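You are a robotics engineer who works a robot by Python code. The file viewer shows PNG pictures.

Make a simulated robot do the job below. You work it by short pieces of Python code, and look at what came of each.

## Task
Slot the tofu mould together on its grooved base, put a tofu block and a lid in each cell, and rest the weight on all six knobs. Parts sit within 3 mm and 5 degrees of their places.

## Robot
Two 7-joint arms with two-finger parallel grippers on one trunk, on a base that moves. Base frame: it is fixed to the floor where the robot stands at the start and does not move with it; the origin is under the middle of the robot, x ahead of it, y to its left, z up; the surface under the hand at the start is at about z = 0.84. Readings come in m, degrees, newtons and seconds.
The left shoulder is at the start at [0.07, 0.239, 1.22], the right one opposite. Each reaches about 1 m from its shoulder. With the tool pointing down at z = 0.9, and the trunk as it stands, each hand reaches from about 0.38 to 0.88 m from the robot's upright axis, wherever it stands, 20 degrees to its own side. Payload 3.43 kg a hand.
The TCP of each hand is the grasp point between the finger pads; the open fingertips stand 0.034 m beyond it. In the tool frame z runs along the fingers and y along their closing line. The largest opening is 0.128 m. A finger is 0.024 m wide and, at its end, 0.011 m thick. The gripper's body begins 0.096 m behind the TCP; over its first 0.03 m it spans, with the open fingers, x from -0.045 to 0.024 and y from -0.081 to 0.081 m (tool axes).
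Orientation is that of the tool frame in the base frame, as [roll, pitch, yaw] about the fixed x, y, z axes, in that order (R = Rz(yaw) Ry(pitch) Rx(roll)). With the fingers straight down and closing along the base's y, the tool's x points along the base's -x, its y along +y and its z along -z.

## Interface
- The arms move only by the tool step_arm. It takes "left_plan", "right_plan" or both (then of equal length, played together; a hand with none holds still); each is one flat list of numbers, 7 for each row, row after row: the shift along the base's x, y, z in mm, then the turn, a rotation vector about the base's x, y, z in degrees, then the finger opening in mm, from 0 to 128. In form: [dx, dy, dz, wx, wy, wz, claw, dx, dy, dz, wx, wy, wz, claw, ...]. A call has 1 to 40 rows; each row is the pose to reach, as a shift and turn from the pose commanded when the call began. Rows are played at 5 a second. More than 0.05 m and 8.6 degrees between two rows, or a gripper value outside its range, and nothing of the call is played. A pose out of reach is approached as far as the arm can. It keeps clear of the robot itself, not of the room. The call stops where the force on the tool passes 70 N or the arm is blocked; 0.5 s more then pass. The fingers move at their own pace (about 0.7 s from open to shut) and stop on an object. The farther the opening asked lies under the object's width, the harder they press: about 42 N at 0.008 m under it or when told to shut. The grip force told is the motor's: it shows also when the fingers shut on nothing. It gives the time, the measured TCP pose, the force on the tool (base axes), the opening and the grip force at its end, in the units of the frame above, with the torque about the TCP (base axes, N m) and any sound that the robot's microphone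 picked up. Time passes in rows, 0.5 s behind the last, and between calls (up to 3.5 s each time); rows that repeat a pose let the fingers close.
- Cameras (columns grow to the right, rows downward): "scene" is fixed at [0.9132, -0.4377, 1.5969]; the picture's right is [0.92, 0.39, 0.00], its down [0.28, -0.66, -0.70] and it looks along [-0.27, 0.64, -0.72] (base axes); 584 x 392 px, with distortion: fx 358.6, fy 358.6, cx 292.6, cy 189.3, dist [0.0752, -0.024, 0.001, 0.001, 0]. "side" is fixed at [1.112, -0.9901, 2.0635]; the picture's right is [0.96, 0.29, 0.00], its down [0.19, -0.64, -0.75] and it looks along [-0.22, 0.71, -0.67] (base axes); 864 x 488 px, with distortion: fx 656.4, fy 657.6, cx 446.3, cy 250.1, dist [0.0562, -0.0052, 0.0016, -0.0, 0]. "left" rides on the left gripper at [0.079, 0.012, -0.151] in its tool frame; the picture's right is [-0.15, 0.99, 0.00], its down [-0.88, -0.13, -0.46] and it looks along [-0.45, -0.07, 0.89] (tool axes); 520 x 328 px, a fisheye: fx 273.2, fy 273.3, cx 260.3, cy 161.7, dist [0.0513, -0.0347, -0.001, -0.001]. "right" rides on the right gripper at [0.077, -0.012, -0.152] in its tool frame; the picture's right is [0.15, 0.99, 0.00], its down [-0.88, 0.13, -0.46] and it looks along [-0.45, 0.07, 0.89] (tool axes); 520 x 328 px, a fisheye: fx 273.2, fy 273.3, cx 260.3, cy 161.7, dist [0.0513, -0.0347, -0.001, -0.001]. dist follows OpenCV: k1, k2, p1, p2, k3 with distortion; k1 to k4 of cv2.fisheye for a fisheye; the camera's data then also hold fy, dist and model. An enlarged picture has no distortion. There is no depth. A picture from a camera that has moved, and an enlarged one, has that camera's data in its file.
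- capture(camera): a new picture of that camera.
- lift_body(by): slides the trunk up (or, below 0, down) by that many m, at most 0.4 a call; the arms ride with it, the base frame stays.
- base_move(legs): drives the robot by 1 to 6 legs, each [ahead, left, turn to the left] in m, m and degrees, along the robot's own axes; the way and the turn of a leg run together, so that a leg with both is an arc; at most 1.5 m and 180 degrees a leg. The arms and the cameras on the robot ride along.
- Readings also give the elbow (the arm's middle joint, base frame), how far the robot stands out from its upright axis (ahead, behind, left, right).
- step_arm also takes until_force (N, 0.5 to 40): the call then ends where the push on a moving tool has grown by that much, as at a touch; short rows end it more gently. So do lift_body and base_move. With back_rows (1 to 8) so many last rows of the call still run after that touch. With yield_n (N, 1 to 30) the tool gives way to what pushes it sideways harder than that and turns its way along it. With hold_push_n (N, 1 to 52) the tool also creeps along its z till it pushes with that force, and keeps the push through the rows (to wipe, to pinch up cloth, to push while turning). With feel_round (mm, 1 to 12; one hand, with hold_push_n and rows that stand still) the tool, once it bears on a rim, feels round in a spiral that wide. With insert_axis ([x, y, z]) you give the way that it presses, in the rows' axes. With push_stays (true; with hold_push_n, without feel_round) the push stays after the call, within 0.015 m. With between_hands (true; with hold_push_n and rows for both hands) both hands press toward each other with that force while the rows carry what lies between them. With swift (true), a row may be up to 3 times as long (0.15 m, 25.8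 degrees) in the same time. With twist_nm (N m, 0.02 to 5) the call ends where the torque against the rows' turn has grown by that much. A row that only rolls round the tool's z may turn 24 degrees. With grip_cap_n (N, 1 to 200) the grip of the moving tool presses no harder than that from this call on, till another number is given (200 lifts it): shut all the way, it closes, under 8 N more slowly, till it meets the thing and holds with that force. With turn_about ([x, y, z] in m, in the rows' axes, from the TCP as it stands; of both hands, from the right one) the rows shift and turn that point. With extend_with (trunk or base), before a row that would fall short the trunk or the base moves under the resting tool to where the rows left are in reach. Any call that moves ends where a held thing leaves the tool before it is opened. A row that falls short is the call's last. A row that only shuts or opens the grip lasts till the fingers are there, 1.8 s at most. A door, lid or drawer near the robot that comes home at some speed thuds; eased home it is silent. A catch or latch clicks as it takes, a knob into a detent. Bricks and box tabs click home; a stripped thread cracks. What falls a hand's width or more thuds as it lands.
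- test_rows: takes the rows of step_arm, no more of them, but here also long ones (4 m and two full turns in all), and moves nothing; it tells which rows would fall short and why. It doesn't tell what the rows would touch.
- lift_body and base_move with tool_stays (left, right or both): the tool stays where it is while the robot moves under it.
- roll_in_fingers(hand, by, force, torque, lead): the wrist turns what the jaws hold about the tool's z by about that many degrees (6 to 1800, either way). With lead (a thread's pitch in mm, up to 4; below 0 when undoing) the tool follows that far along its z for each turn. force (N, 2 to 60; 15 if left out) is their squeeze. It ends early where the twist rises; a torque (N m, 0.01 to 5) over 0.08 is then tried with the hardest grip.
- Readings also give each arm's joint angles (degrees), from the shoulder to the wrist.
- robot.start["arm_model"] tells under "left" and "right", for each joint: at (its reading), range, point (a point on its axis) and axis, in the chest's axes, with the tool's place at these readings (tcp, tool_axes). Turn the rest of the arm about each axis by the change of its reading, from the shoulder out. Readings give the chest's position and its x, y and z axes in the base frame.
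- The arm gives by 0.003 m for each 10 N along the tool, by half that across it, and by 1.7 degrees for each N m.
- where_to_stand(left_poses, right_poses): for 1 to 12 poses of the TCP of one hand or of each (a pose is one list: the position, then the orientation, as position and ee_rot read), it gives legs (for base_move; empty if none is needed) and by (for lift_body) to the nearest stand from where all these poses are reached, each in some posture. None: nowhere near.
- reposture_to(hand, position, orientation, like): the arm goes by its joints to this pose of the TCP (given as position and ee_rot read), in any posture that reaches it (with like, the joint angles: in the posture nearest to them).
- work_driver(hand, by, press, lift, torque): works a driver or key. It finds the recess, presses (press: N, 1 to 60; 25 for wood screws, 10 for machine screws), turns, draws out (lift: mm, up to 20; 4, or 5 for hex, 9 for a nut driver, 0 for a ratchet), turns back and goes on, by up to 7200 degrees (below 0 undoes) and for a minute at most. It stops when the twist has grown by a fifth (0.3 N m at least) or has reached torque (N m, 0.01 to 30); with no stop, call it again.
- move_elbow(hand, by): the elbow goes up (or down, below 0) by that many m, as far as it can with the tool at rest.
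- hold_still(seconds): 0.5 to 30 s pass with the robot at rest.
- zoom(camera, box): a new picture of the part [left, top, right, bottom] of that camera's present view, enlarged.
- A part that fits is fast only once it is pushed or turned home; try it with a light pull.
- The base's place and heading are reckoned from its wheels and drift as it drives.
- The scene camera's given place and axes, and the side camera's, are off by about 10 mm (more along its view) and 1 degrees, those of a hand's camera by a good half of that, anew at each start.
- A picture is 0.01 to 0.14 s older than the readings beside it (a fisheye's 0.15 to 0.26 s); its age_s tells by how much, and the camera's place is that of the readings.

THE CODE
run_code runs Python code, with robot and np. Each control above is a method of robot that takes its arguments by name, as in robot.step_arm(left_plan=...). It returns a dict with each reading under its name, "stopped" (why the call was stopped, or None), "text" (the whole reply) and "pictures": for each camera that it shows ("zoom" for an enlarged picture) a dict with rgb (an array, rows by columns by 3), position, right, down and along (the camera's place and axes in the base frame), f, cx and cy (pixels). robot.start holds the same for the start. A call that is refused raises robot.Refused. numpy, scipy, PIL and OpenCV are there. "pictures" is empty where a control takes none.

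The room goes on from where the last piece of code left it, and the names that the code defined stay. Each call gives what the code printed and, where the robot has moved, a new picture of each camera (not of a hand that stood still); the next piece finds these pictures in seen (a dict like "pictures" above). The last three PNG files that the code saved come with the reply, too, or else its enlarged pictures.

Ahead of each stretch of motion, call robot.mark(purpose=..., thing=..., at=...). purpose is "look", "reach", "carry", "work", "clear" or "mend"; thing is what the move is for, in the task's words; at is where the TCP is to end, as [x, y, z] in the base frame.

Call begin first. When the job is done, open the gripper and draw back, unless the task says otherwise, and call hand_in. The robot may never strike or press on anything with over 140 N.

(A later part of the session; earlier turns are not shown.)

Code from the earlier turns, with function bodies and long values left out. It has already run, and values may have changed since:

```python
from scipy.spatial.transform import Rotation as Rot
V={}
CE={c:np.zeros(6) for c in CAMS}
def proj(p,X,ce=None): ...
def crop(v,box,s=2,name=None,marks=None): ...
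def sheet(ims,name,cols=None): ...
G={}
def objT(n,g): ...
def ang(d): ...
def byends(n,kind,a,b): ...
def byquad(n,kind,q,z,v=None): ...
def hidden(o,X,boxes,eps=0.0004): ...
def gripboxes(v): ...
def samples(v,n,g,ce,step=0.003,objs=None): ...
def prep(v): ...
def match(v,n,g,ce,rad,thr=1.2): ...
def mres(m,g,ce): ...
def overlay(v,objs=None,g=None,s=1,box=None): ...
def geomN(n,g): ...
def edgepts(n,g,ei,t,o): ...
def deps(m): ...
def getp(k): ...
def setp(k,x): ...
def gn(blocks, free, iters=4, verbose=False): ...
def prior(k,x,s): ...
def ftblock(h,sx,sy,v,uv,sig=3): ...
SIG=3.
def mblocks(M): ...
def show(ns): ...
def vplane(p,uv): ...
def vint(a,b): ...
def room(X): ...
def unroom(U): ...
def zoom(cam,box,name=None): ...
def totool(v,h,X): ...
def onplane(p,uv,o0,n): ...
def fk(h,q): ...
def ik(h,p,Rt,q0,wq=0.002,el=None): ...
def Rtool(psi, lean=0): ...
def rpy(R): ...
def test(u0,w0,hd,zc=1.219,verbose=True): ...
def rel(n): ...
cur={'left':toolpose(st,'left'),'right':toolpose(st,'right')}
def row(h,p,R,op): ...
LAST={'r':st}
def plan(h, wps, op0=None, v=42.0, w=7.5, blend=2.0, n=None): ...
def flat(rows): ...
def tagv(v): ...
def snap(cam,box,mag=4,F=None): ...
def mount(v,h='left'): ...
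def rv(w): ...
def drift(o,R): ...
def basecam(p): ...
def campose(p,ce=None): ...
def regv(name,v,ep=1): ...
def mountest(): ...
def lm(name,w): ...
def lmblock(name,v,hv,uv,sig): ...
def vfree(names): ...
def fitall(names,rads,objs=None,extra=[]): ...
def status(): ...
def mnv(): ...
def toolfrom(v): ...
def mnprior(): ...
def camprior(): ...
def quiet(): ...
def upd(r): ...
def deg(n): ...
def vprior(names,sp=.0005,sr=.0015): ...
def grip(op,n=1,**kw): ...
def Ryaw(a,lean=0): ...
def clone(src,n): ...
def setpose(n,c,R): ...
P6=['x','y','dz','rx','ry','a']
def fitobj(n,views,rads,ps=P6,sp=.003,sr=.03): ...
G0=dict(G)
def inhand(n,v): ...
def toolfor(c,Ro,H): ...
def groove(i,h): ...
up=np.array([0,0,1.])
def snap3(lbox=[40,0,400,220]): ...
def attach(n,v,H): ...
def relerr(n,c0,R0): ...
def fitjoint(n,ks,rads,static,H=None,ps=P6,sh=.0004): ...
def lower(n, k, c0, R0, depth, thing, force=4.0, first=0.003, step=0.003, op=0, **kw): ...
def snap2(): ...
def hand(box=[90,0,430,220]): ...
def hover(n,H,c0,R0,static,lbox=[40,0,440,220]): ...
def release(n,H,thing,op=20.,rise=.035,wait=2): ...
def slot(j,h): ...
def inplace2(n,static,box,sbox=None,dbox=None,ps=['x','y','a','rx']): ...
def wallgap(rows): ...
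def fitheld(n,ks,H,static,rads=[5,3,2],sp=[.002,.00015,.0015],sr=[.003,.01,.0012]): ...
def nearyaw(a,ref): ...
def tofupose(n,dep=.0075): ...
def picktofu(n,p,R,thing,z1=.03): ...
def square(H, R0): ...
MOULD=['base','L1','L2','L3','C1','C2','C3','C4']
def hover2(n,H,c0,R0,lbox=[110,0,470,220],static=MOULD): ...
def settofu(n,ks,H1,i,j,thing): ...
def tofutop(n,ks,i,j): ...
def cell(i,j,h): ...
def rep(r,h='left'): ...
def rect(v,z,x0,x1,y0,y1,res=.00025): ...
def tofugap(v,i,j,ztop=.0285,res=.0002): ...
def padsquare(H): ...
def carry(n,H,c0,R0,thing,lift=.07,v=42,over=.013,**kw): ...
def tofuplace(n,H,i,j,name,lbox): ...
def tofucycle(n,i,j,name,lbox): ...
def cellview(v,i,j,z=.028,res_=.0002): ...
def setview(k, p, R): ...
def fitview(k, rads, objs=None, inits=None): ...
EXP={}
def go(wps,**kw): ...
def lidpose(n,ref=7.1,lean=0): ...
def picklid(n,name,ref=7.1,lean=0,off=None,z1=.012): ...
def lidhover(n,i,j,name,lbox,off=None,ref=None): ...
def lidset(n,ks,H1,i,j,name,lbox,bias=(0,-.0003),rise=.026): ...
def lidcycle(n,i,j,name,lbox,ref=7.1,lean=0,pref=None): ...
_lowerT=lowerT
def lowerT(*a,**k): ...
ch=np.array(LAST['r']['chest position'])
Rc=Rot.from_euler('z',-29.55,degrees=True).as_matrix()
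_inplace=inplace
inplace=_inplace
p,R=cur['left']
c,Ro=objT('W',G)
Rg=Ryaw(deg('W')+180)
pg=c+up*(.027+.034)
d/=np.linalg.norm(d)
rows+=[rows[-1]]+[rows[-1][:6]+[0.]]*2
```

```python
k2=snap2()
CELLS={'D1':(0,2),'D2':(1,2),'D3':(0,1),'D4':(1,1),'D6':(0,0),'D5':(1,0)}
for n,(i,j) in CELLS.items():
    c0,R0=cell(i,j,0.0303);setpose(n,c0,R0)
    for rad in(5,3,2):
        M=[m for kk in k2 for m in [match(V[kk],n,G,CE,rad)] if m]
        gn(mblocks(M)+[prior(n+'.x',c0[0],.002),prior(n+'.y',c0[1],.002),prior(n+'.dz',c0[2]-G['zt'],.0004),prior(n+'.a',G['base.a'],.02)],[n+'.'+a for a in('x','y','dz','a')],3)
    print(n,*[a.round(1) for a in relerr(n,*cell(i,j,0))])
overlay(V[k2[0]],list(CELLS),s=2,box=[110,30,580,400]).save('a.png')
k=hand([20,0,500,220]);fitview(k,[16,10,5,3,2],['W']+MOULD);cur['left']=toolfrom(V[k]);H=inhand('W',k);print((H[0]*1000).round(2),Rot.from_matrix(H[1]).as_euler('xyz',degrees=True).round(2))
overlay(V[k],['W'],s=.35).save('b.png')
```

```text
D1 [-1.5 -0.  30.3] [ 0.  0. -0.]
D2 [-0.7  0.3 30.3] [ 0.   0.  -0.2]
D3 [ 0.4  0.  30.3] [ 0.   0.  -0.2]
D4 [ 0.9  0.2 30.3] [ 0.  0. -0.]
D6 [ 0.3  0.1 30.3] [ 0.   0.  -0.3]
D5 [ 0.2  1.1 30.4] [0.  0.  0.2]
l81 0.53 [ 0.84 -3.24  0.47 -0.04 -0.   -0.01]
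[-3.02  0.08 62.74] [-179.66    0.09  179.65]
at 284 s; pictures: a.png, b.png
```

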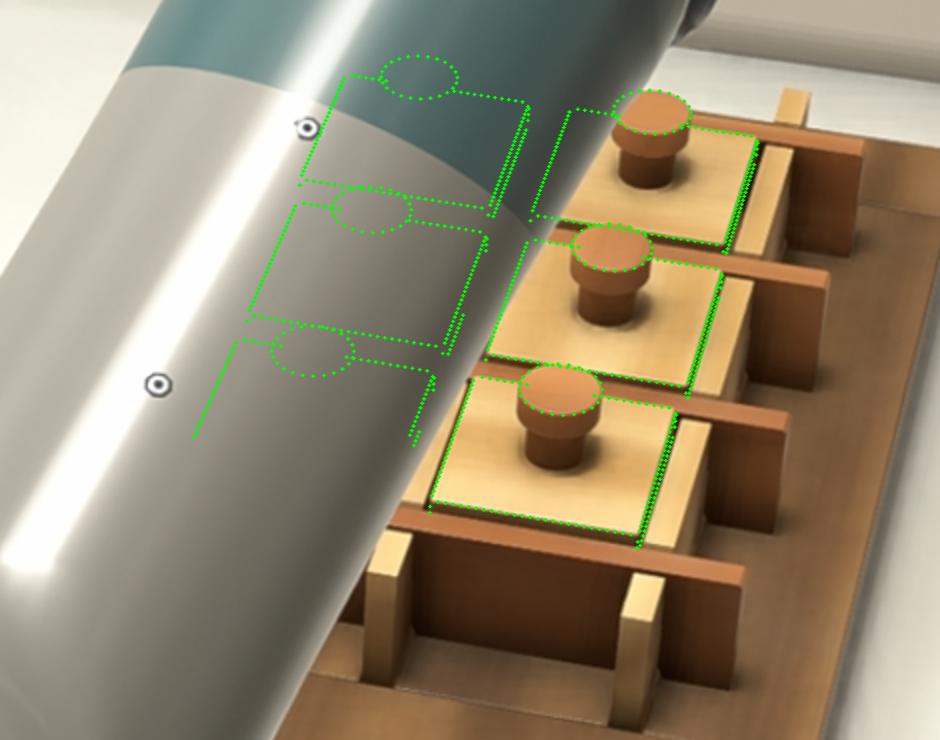

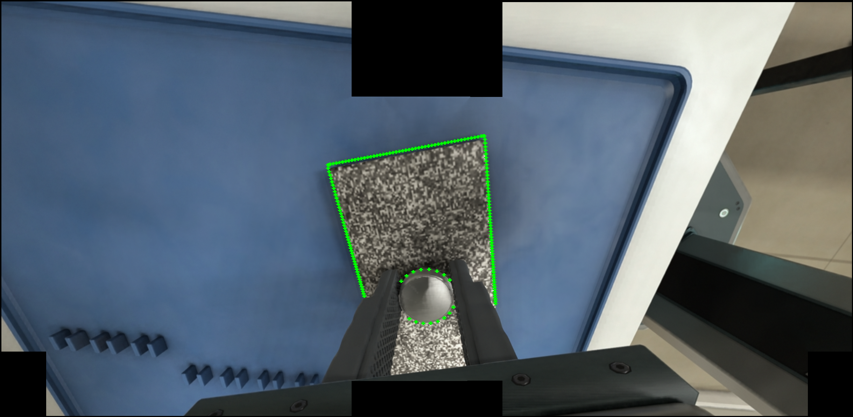

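```python
for n,(i,j) in CELLS.items():
    if i==0: setpose(n,*cell(i,j,.0303))
KT=.0303+G['kH']
def wplace(h):
    cb,Rb=objT('base',G);return cb+Rb@[-.0003,0,h],Rb@rv([0,0,np.pi/2])
p,R=cur['left'];pt,Rt=toolfor(*wplace(KT+.010),H);d=pt-p;d[2]=0;d/=np.linalg.norm(d);print(rpy(Rt))
r=go([(p+up*.03,R,0,14),(p+up*.10+d*.05,R,0,26),(pt+up*.012-d*.02,Rt,0,36),(pt+up*.006,Rt,0,18),(pt,Rt,0,8)],hold=2,blend=2.5,mark=('carry','weight onto the six knobs'))
```

```text
[-179.6548   -0.0897  -83.2449]
t 289.7 stop  [702.7 391.1 993.8] F [-0.2, 0.7, -8.5] w 0.0356 42.0 q [  86  121 -103  112  -94   73  -63] el [0.4  0.51 1.33]
   rows 25 err mm [-0.85  5.24 -1.95] deg [-0.01  0.38  0.06] []
at 290 s; pictures: scene, left, side
```

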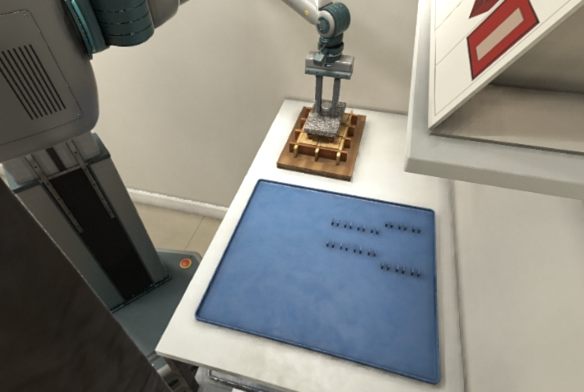

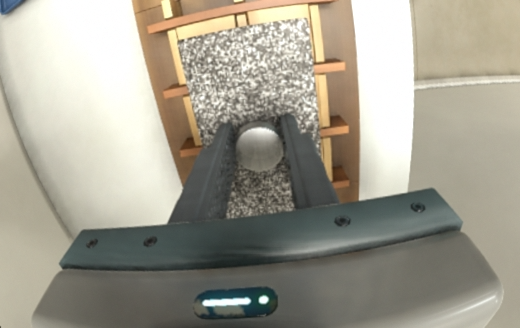

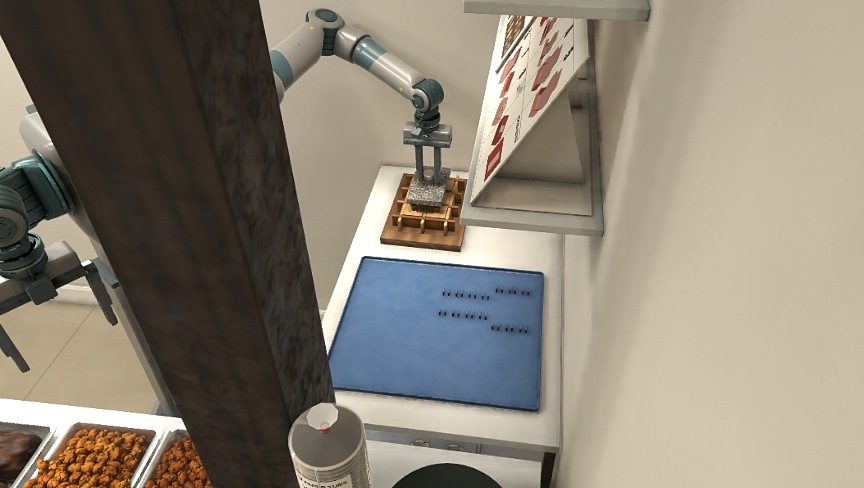

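```python
ks=snap3([90,0,450,220]);k=ks[0];attach('W',k,H);fitview(k,[18,12,6,3,2],MOULD);attach('W',k,H)
print('by in-hand pose',*[a.round(2) for a in relerr('W',*wplace(KT))])
H1=fitheld('W',ks,H,MOULD,[8,5,3,2],sp=[.0015,.0005,.0015],sr=[.008,.03,.015]);print('by pictures',*[a.round(2) for a in relerr('W',*wplace(KT))])
sheet([overlay(V[k],MOULD+['W'],s=.42),overlay(V[ks[1]],['W'],s=1.1,box=[100,0,580,420])],'a.png')
```

```text
l82 0.53 [-0.27 -2.06  0.09  0.08 -0.08 -0.01]
by in-hand pose [3.43 1.58 8.25] [ 0.3  -0.04  0.04]
 rms 0.54 in hand [-4.86  0.07 63.13] [-179.62   -0.6   179.5 ] [0.47, 0.48, 0.49, 0.24, 0.46, 0.56, 0.78, 0.97, 0.23, 1.48, 0.75]
by pictures [5.36 1.41 7.92] [0.42 0.72 0.19]
at 290 s; pictures: a.png
```

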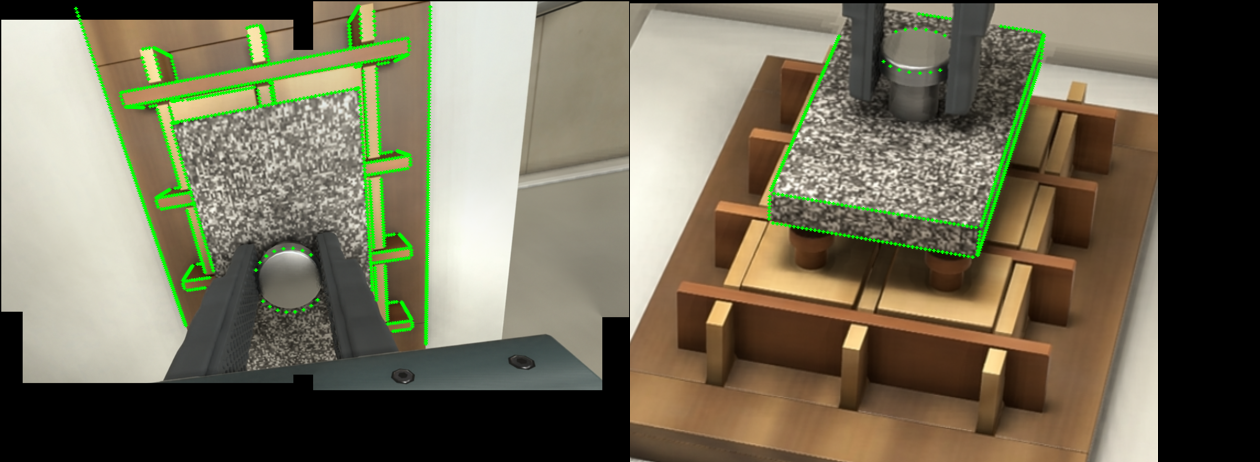

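```python
v=V[k];u_=proj(v,objT('W',G)[0]+up*.05)[0];e_=proj(v,objT('W',G)[0]+objT('W',G)[1]@[-.086,0,.017])[0];s_=proj(V[ks[1]],objT('W',G)[0]+up*.05)[0]
sheet([overlay(v,['W'],s=1.8,box=[u_[0]-110,u_[1]-110,u_[0]+110,u_[1]+110]),overlay(v,['W'],s=1.8,box=[e_[0]+40,e_[1]-110,e_[0]+260,e_[1]+110]),overlay(V[ks[1]],['W'],s=2,box=[s_[0]-100,s_[1]-40,s_[0]+100,s_[1]+160])],'a.png')
print({a:round(G[a]*1000,1) for a in('wL','wW','wH','wR','wK')})
```

```text
{'wL': np.float64(172.3), 'wW': np.float64(99.6), 'wH': np.float64(16.9), 'wR': np.float64(19.4), 'wK': np.float64(49.8)}
at 290 s; pictures: a.png
```

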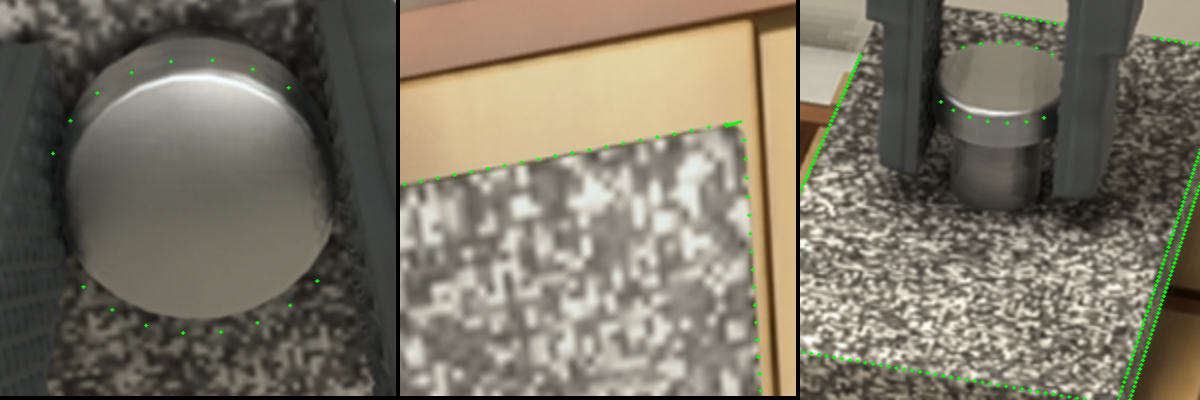

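```python
c0,R0=wplace(KT);G['wR']=.0178
c,Ro=objT('W',G);cur['left']=toolfrom(V[k]);Hh=inhand('W',k)
Rt_=R0@rv(np.radians([.1,.2,0]));ct=c0+R0@[.0004,.0001,0]
hs=[.0065,.005,.003,.001,-.001,-.003,-.005,-.007];fr_=[.6,1,1,1,1,1,1,1]
rows=[row('left',*toolfor(np.r_[(c+(ct-c)*f)[:2],c0[2]+h],Rt_,Hh),0) for h,f in zip(hs,fr_)]
z0=LAST['r']['left_position'][2];pe,Re=toolfor(ct,Rt_,Hh)
r=go([(pe,Re,0)],rows=rows,mark=('carry','weight down onto the six knobs'),until_force=7.);print(z0-r['left_position'][2],r['left_torque'])
EXP['p']=(pe,Re);ks=snap3([90,0,450,220]);k=ks[0];attach('W',k,Hh);fitview(k,[18,12,6,3,2],MOULD);attach('W',k,Hh)
H2=fitheld('W',ks,Hh,MOULD,[6,3,2],sp=[.001,.0005,.001],sr=[.008,.02,.015]);print('by pictures',*[a.round(2) for a in relerr('W',*wplace(KT))]);quiet()
```

```text
t 291.7 stop stopped in row 8 (left hand): the force  [702.9 383.2 986.8] F [-1.2, 0.5, -7.3] w 0.0356 42.5 q [  86  121 -104  112  -95   73  -62] el [0.4  0.52 1.32]
   rows 8 err mm [0.81 0.33 2.23] deg [-0.48 -0.06  0.16] []
0.007000000000000006 [-0.08, 0.05, -0.01]
l83 0.55 [-0.85 -1.56 -1.54  0.07  0.01  0.03]
 rms 0.57 in hand [-4.85 -0.19 62.9 ] [-179.69   -0.71  179.48] [0.99, 0.48, 0.54, 0.24, 0.54, 0.52, 0.7, 0.97, 0.17, 1.35, 0.77]
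by pictures [-0.92 -0.14  1.04] [0.08 0.76 0.2 ]
at 292 s; pictures: scene, left, side, q.png
```

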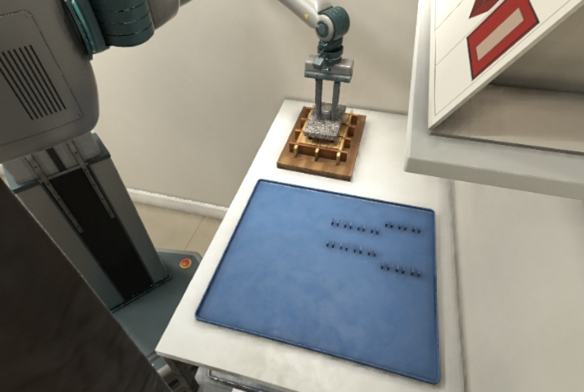

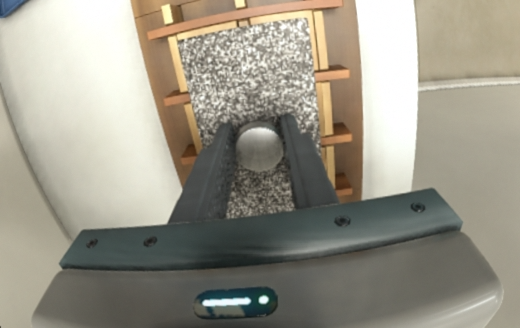

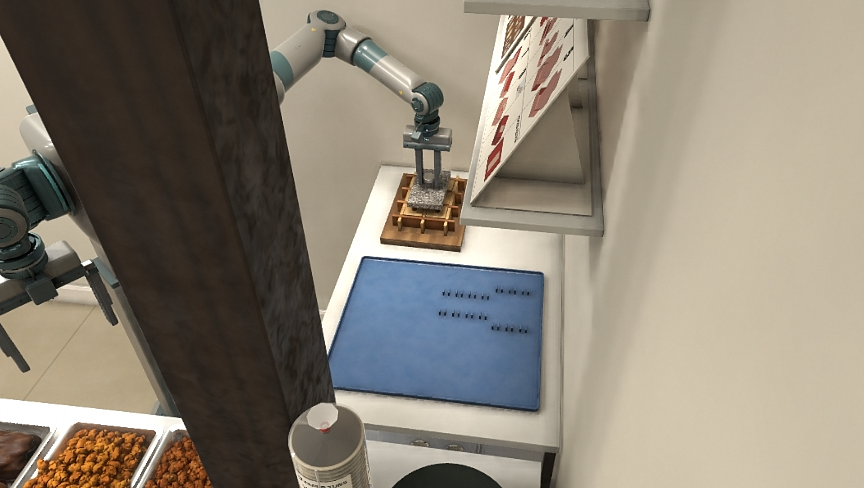

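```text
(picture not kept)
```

```python
cur['left']=toolfrom(V[k]);p,R=cur['left']
r=go([(p-up*.0025,R,0)],rows=[[0,0,-1.3,0,0,0,0.],[0,0,-2.5,0,0,0,0.]],mark=('carry','weight down onto the six knobs'));print(r['left_torque'])
cur['left']=(p-up*.001,R);p,R=cur['left'];pend=unroom([.70,.16,1.06])
rows=[[0,0,0,0,0,0,60.]]*2+plan('left',[(p+up*.04,R,60,20),(p+up*.065+unroom([0,-.03,0]),R,60,30),(pend,R,60,40)])
r=go([(pend,R,60)],rows=rows,hold=1,mark=('clear','weight'))
```

```text
t 292.4 stop  [702.6 382.9 986.7] F [1.5, 1.5, -0.7] w 0.0356 42.1 q [  86  121 -105  112  -95   72  -62] el [0.4  0.52 1.32]
   rows 2 err mm [0.47 0.9  3.84] deg [ 0.   -0.16 -0.04] []
[-0.02, 0.05, -0.01]
t 297.5 stop  [ 698.7  162.3 1057.3] F [0.3, 0.4, 0.0] w 0.06 0.1 q [ 82 101 -87 132 -93  85 -23] el [0.54 0.46 1.32]
   rows 14 err mm [ 0.85  1.58 -2.58] deg [ 0.53 -0.4   0.01] []
at 297 s; pictures: scene, left, side
```

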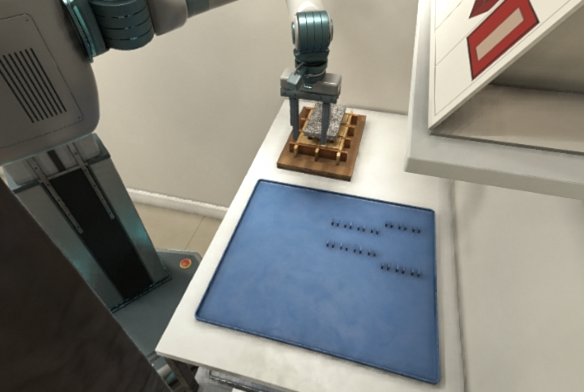

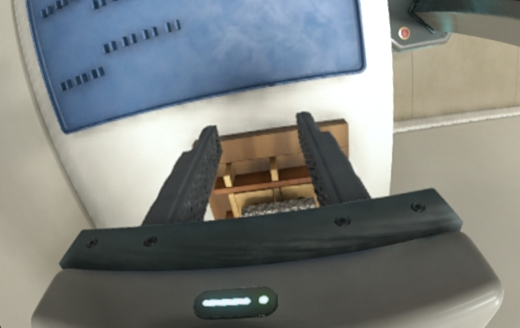

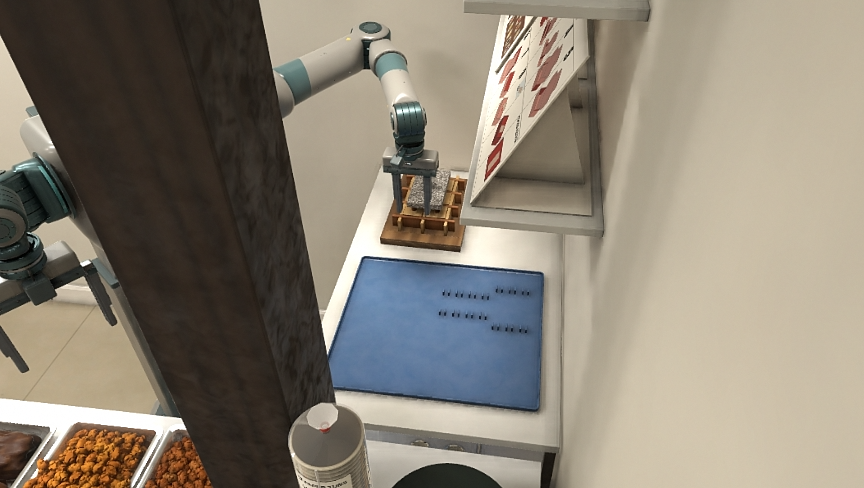

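```python
k2=snap2();k=hand([120,60,400,230]);setpose('W',*wplace(KT));fitview(k,[18,12,6,3,2],MOULD)
fitobj('W',k2+[k],[8,5,3,2],P6);print('W',*[a.round(2) for a in relerr('W',*wplace(KT))])
for n,t in[('L1',groove(0,-G['gD'])),('L2',groove(1,-G['gD'])),('L3',groove(2,-G['gD'])),('C1',slot(0,0)),('C4',slot(1,0)),('C3',slot(2,0)),('C2',slot(3,0))]:
    fitobj(n,k2+[k],[3,2],['x','y','a','dz'],sp=.001);print(n,*[a.round(2) for a in relerr(n,*t)])
sheet([crop(V[k2[0]],[60,0,590,500],1.3),crop(V[k2[1]],[40,0,570,480],1.3)],'a.png');crop(V[k],[0,0,V[k]['rgb'].shape[1],V[k]['rgb'].shape[0]],.9).save('b.png')
```

```text
l85 0.49 [-1.46 -1.53 -0.17 -0.03  0.14 -0.09]
 fit W rms 0.44 n [231, 221, 33] sd [0.27 0.71 0.73 0.31 0.34 0.12]
W [-0.26  0.26  0.48] [-0.09  0.69  0.32]
 fit L1 rms 0.36 n [98, 90] sd [0.33 0.79 0.11 0.71]
L1 [0.21 0.32 0.17] [ 0.15  0.04 -0.05]
 fit L2 rms 0.48 n [55, 52, 59] sd [0.67 0.65 0.36 0.66]
L2 [ 0.34  0.94 -0.2 ] [0.26 0.12 0.19]
 fit L3 rms 0.34 n [152, 151, 51] sd [0.15 0.59 0.07 0.52]
L3 [ 0.68  0.04 -0.55] [-0.28 -0.19 -0.08]
 fit C1 rms 0.3 n [204, 202, 120] sd [0.21 0.31 0.13 0.31]
C1 [-0.49 -0.15  1.33] [-0.19  0.19  0.25]
 fit C4 rms 0.45 n [65, 64] sd [0.31 0.78 0.29 0.63]
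C4 [-0.55  0.38  1.44] [0.17 0.07 0.01]
 fit C3 rms 0.42 n [88, 76] sd [0.3  0.77 0.22 0.59]
C3 [-0.35 -0.41  1.56] [-0.08 -0.07 -0.08]
 fit C2 rms 0.58 n [90, 79] sd [0.31 0.78 0.28 0.59]
C2 [-0.44 -0.77  2.04] [0.37 0.27 0.24]
at 297 s; pictures: a.png, b.png
```

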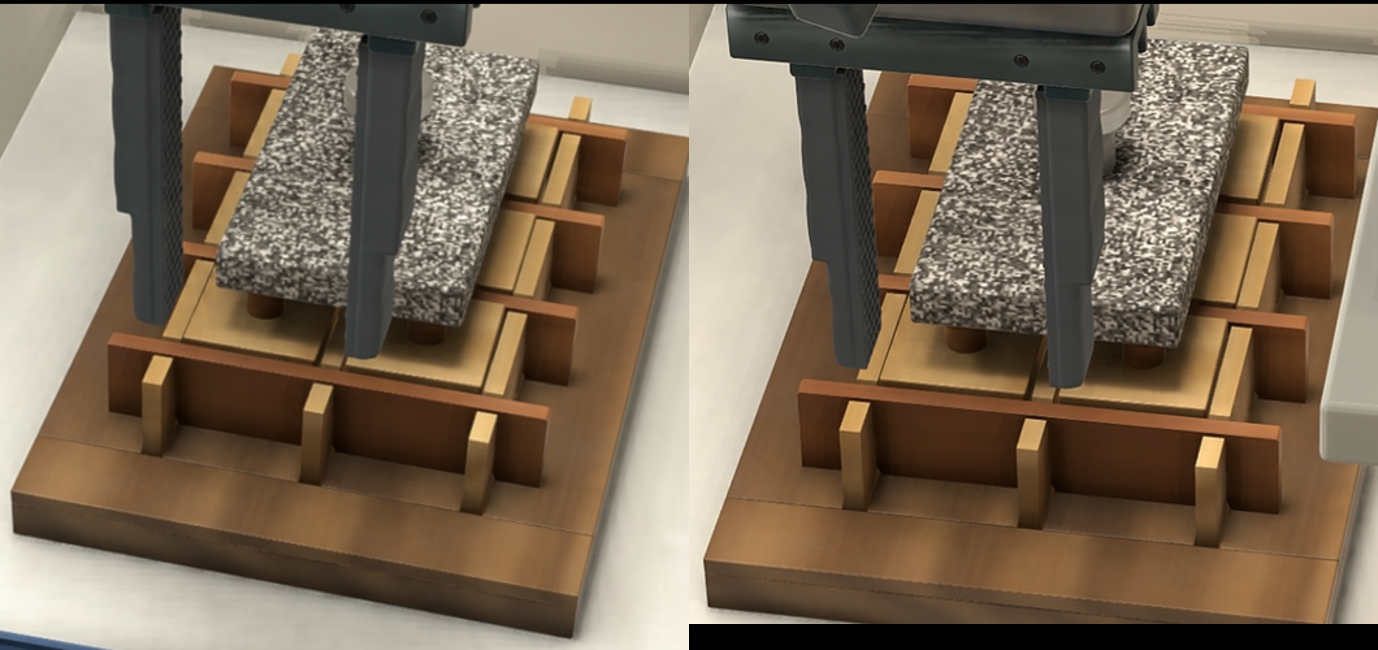

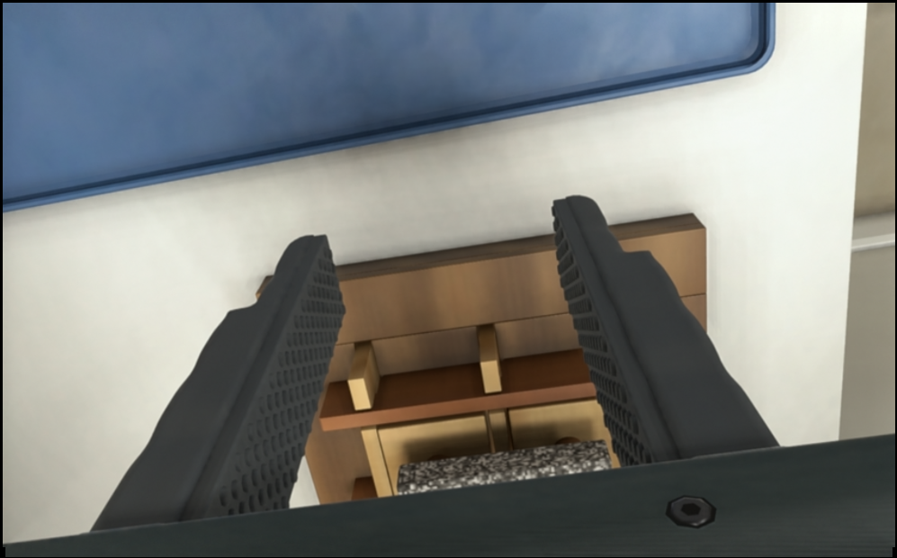

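```python
for n in('D5','D6','D4','D2'):
    i,j=CELLS[n];c0,R0=cell(i,j,.0303)
    for rad in(4,3,2):
        M=[m for kk in k2+[k] for m in [match(V[kk],n,G,CE,rad)] if m]
        rms,sg=gn(mblocks(M)+[prior(n+'.x',c0[0],.002),prior(n+'.y',c0[1],.0015),prior(n+'.dz',c0[2]-G['zt'],.003),prior(n+'.a',G['base.a'],.02)],[n+'.'+a for a in('x','y','dz','a')],3)
    print(n,*[a.round(1) for a in relerr(n,*cell(i,j,0))],'sd z',round(sg[2]*1000,2))
keep=dict(G)
for mode in('level','free'):
    G.update(keep);setpose('W',*wplace(KT))
    fr=['W.x','W.y','W.a','W.dz','wL','wW','wH']+(['W.rx','W.ry'] if mode=='free' else [])
    for rad in(5,3,2):
        M=[m for kk in k2+[k] for m in [match(V[kk],'W',G,CE,rad)] if m]
        rms,sg=gn(mblocks(M)+[prior(a,keep[a],.002) for a in('wL','wW','wH')],fr,3)
    print(mode,'rms',round(rms*SIG,3),*[a.round(2) for a in relerr('W',*wplace(KT))],[round(G[a]*1000,1) for a in('wL','wW','wH')])
# the same free fit on the weight as it lay flat on the tray at the start
G.update(keep);now=objT('W',G);setpose('W',*objT('W',G0));fitobj('W',['sc0','sd0'],[5,3,2],P6);print('flat on tray reads',np.degrees([G['W.rx'],G['W.ry']]).round(2));setpose('W',*now);quiet()
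```

```text
D5 [ 0.8 -0.4 31.5] [0.  0.  0.2] sd z 0.65
D6 [-0.1 -0.4 30.5] [ 0.   0.  -0.3] sd z 0.74
D4 [ 1.2  0.1 30.5] [0. 0. 0.] sd z 1.13
D2 [ 0.1  0.1 30.6] [ 0.   0.  -0.2] sd z 1.11
level rms 0.444 [-1.14 -0.03  1.92] [0.   0.   0.19] [np.float64(171.2), np.float64(99.4), np.float64(16.4)]
free rms 0.432 [-0.83  0.15  1.27] [0.06 0.47 0.29] [np.float64(172.0), np.float64(99.5), np.float64(16.3)]
 fit W rms 0.53 n [281, 213] sd [0.24 0.47 0.71 0.33 0.16 0.09]
flat on tray reads [-0.01 -0.63]
at 297 s; pictures: q.png
```

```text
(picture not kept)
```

Request:
hand_in()

```text
Handed in.
```

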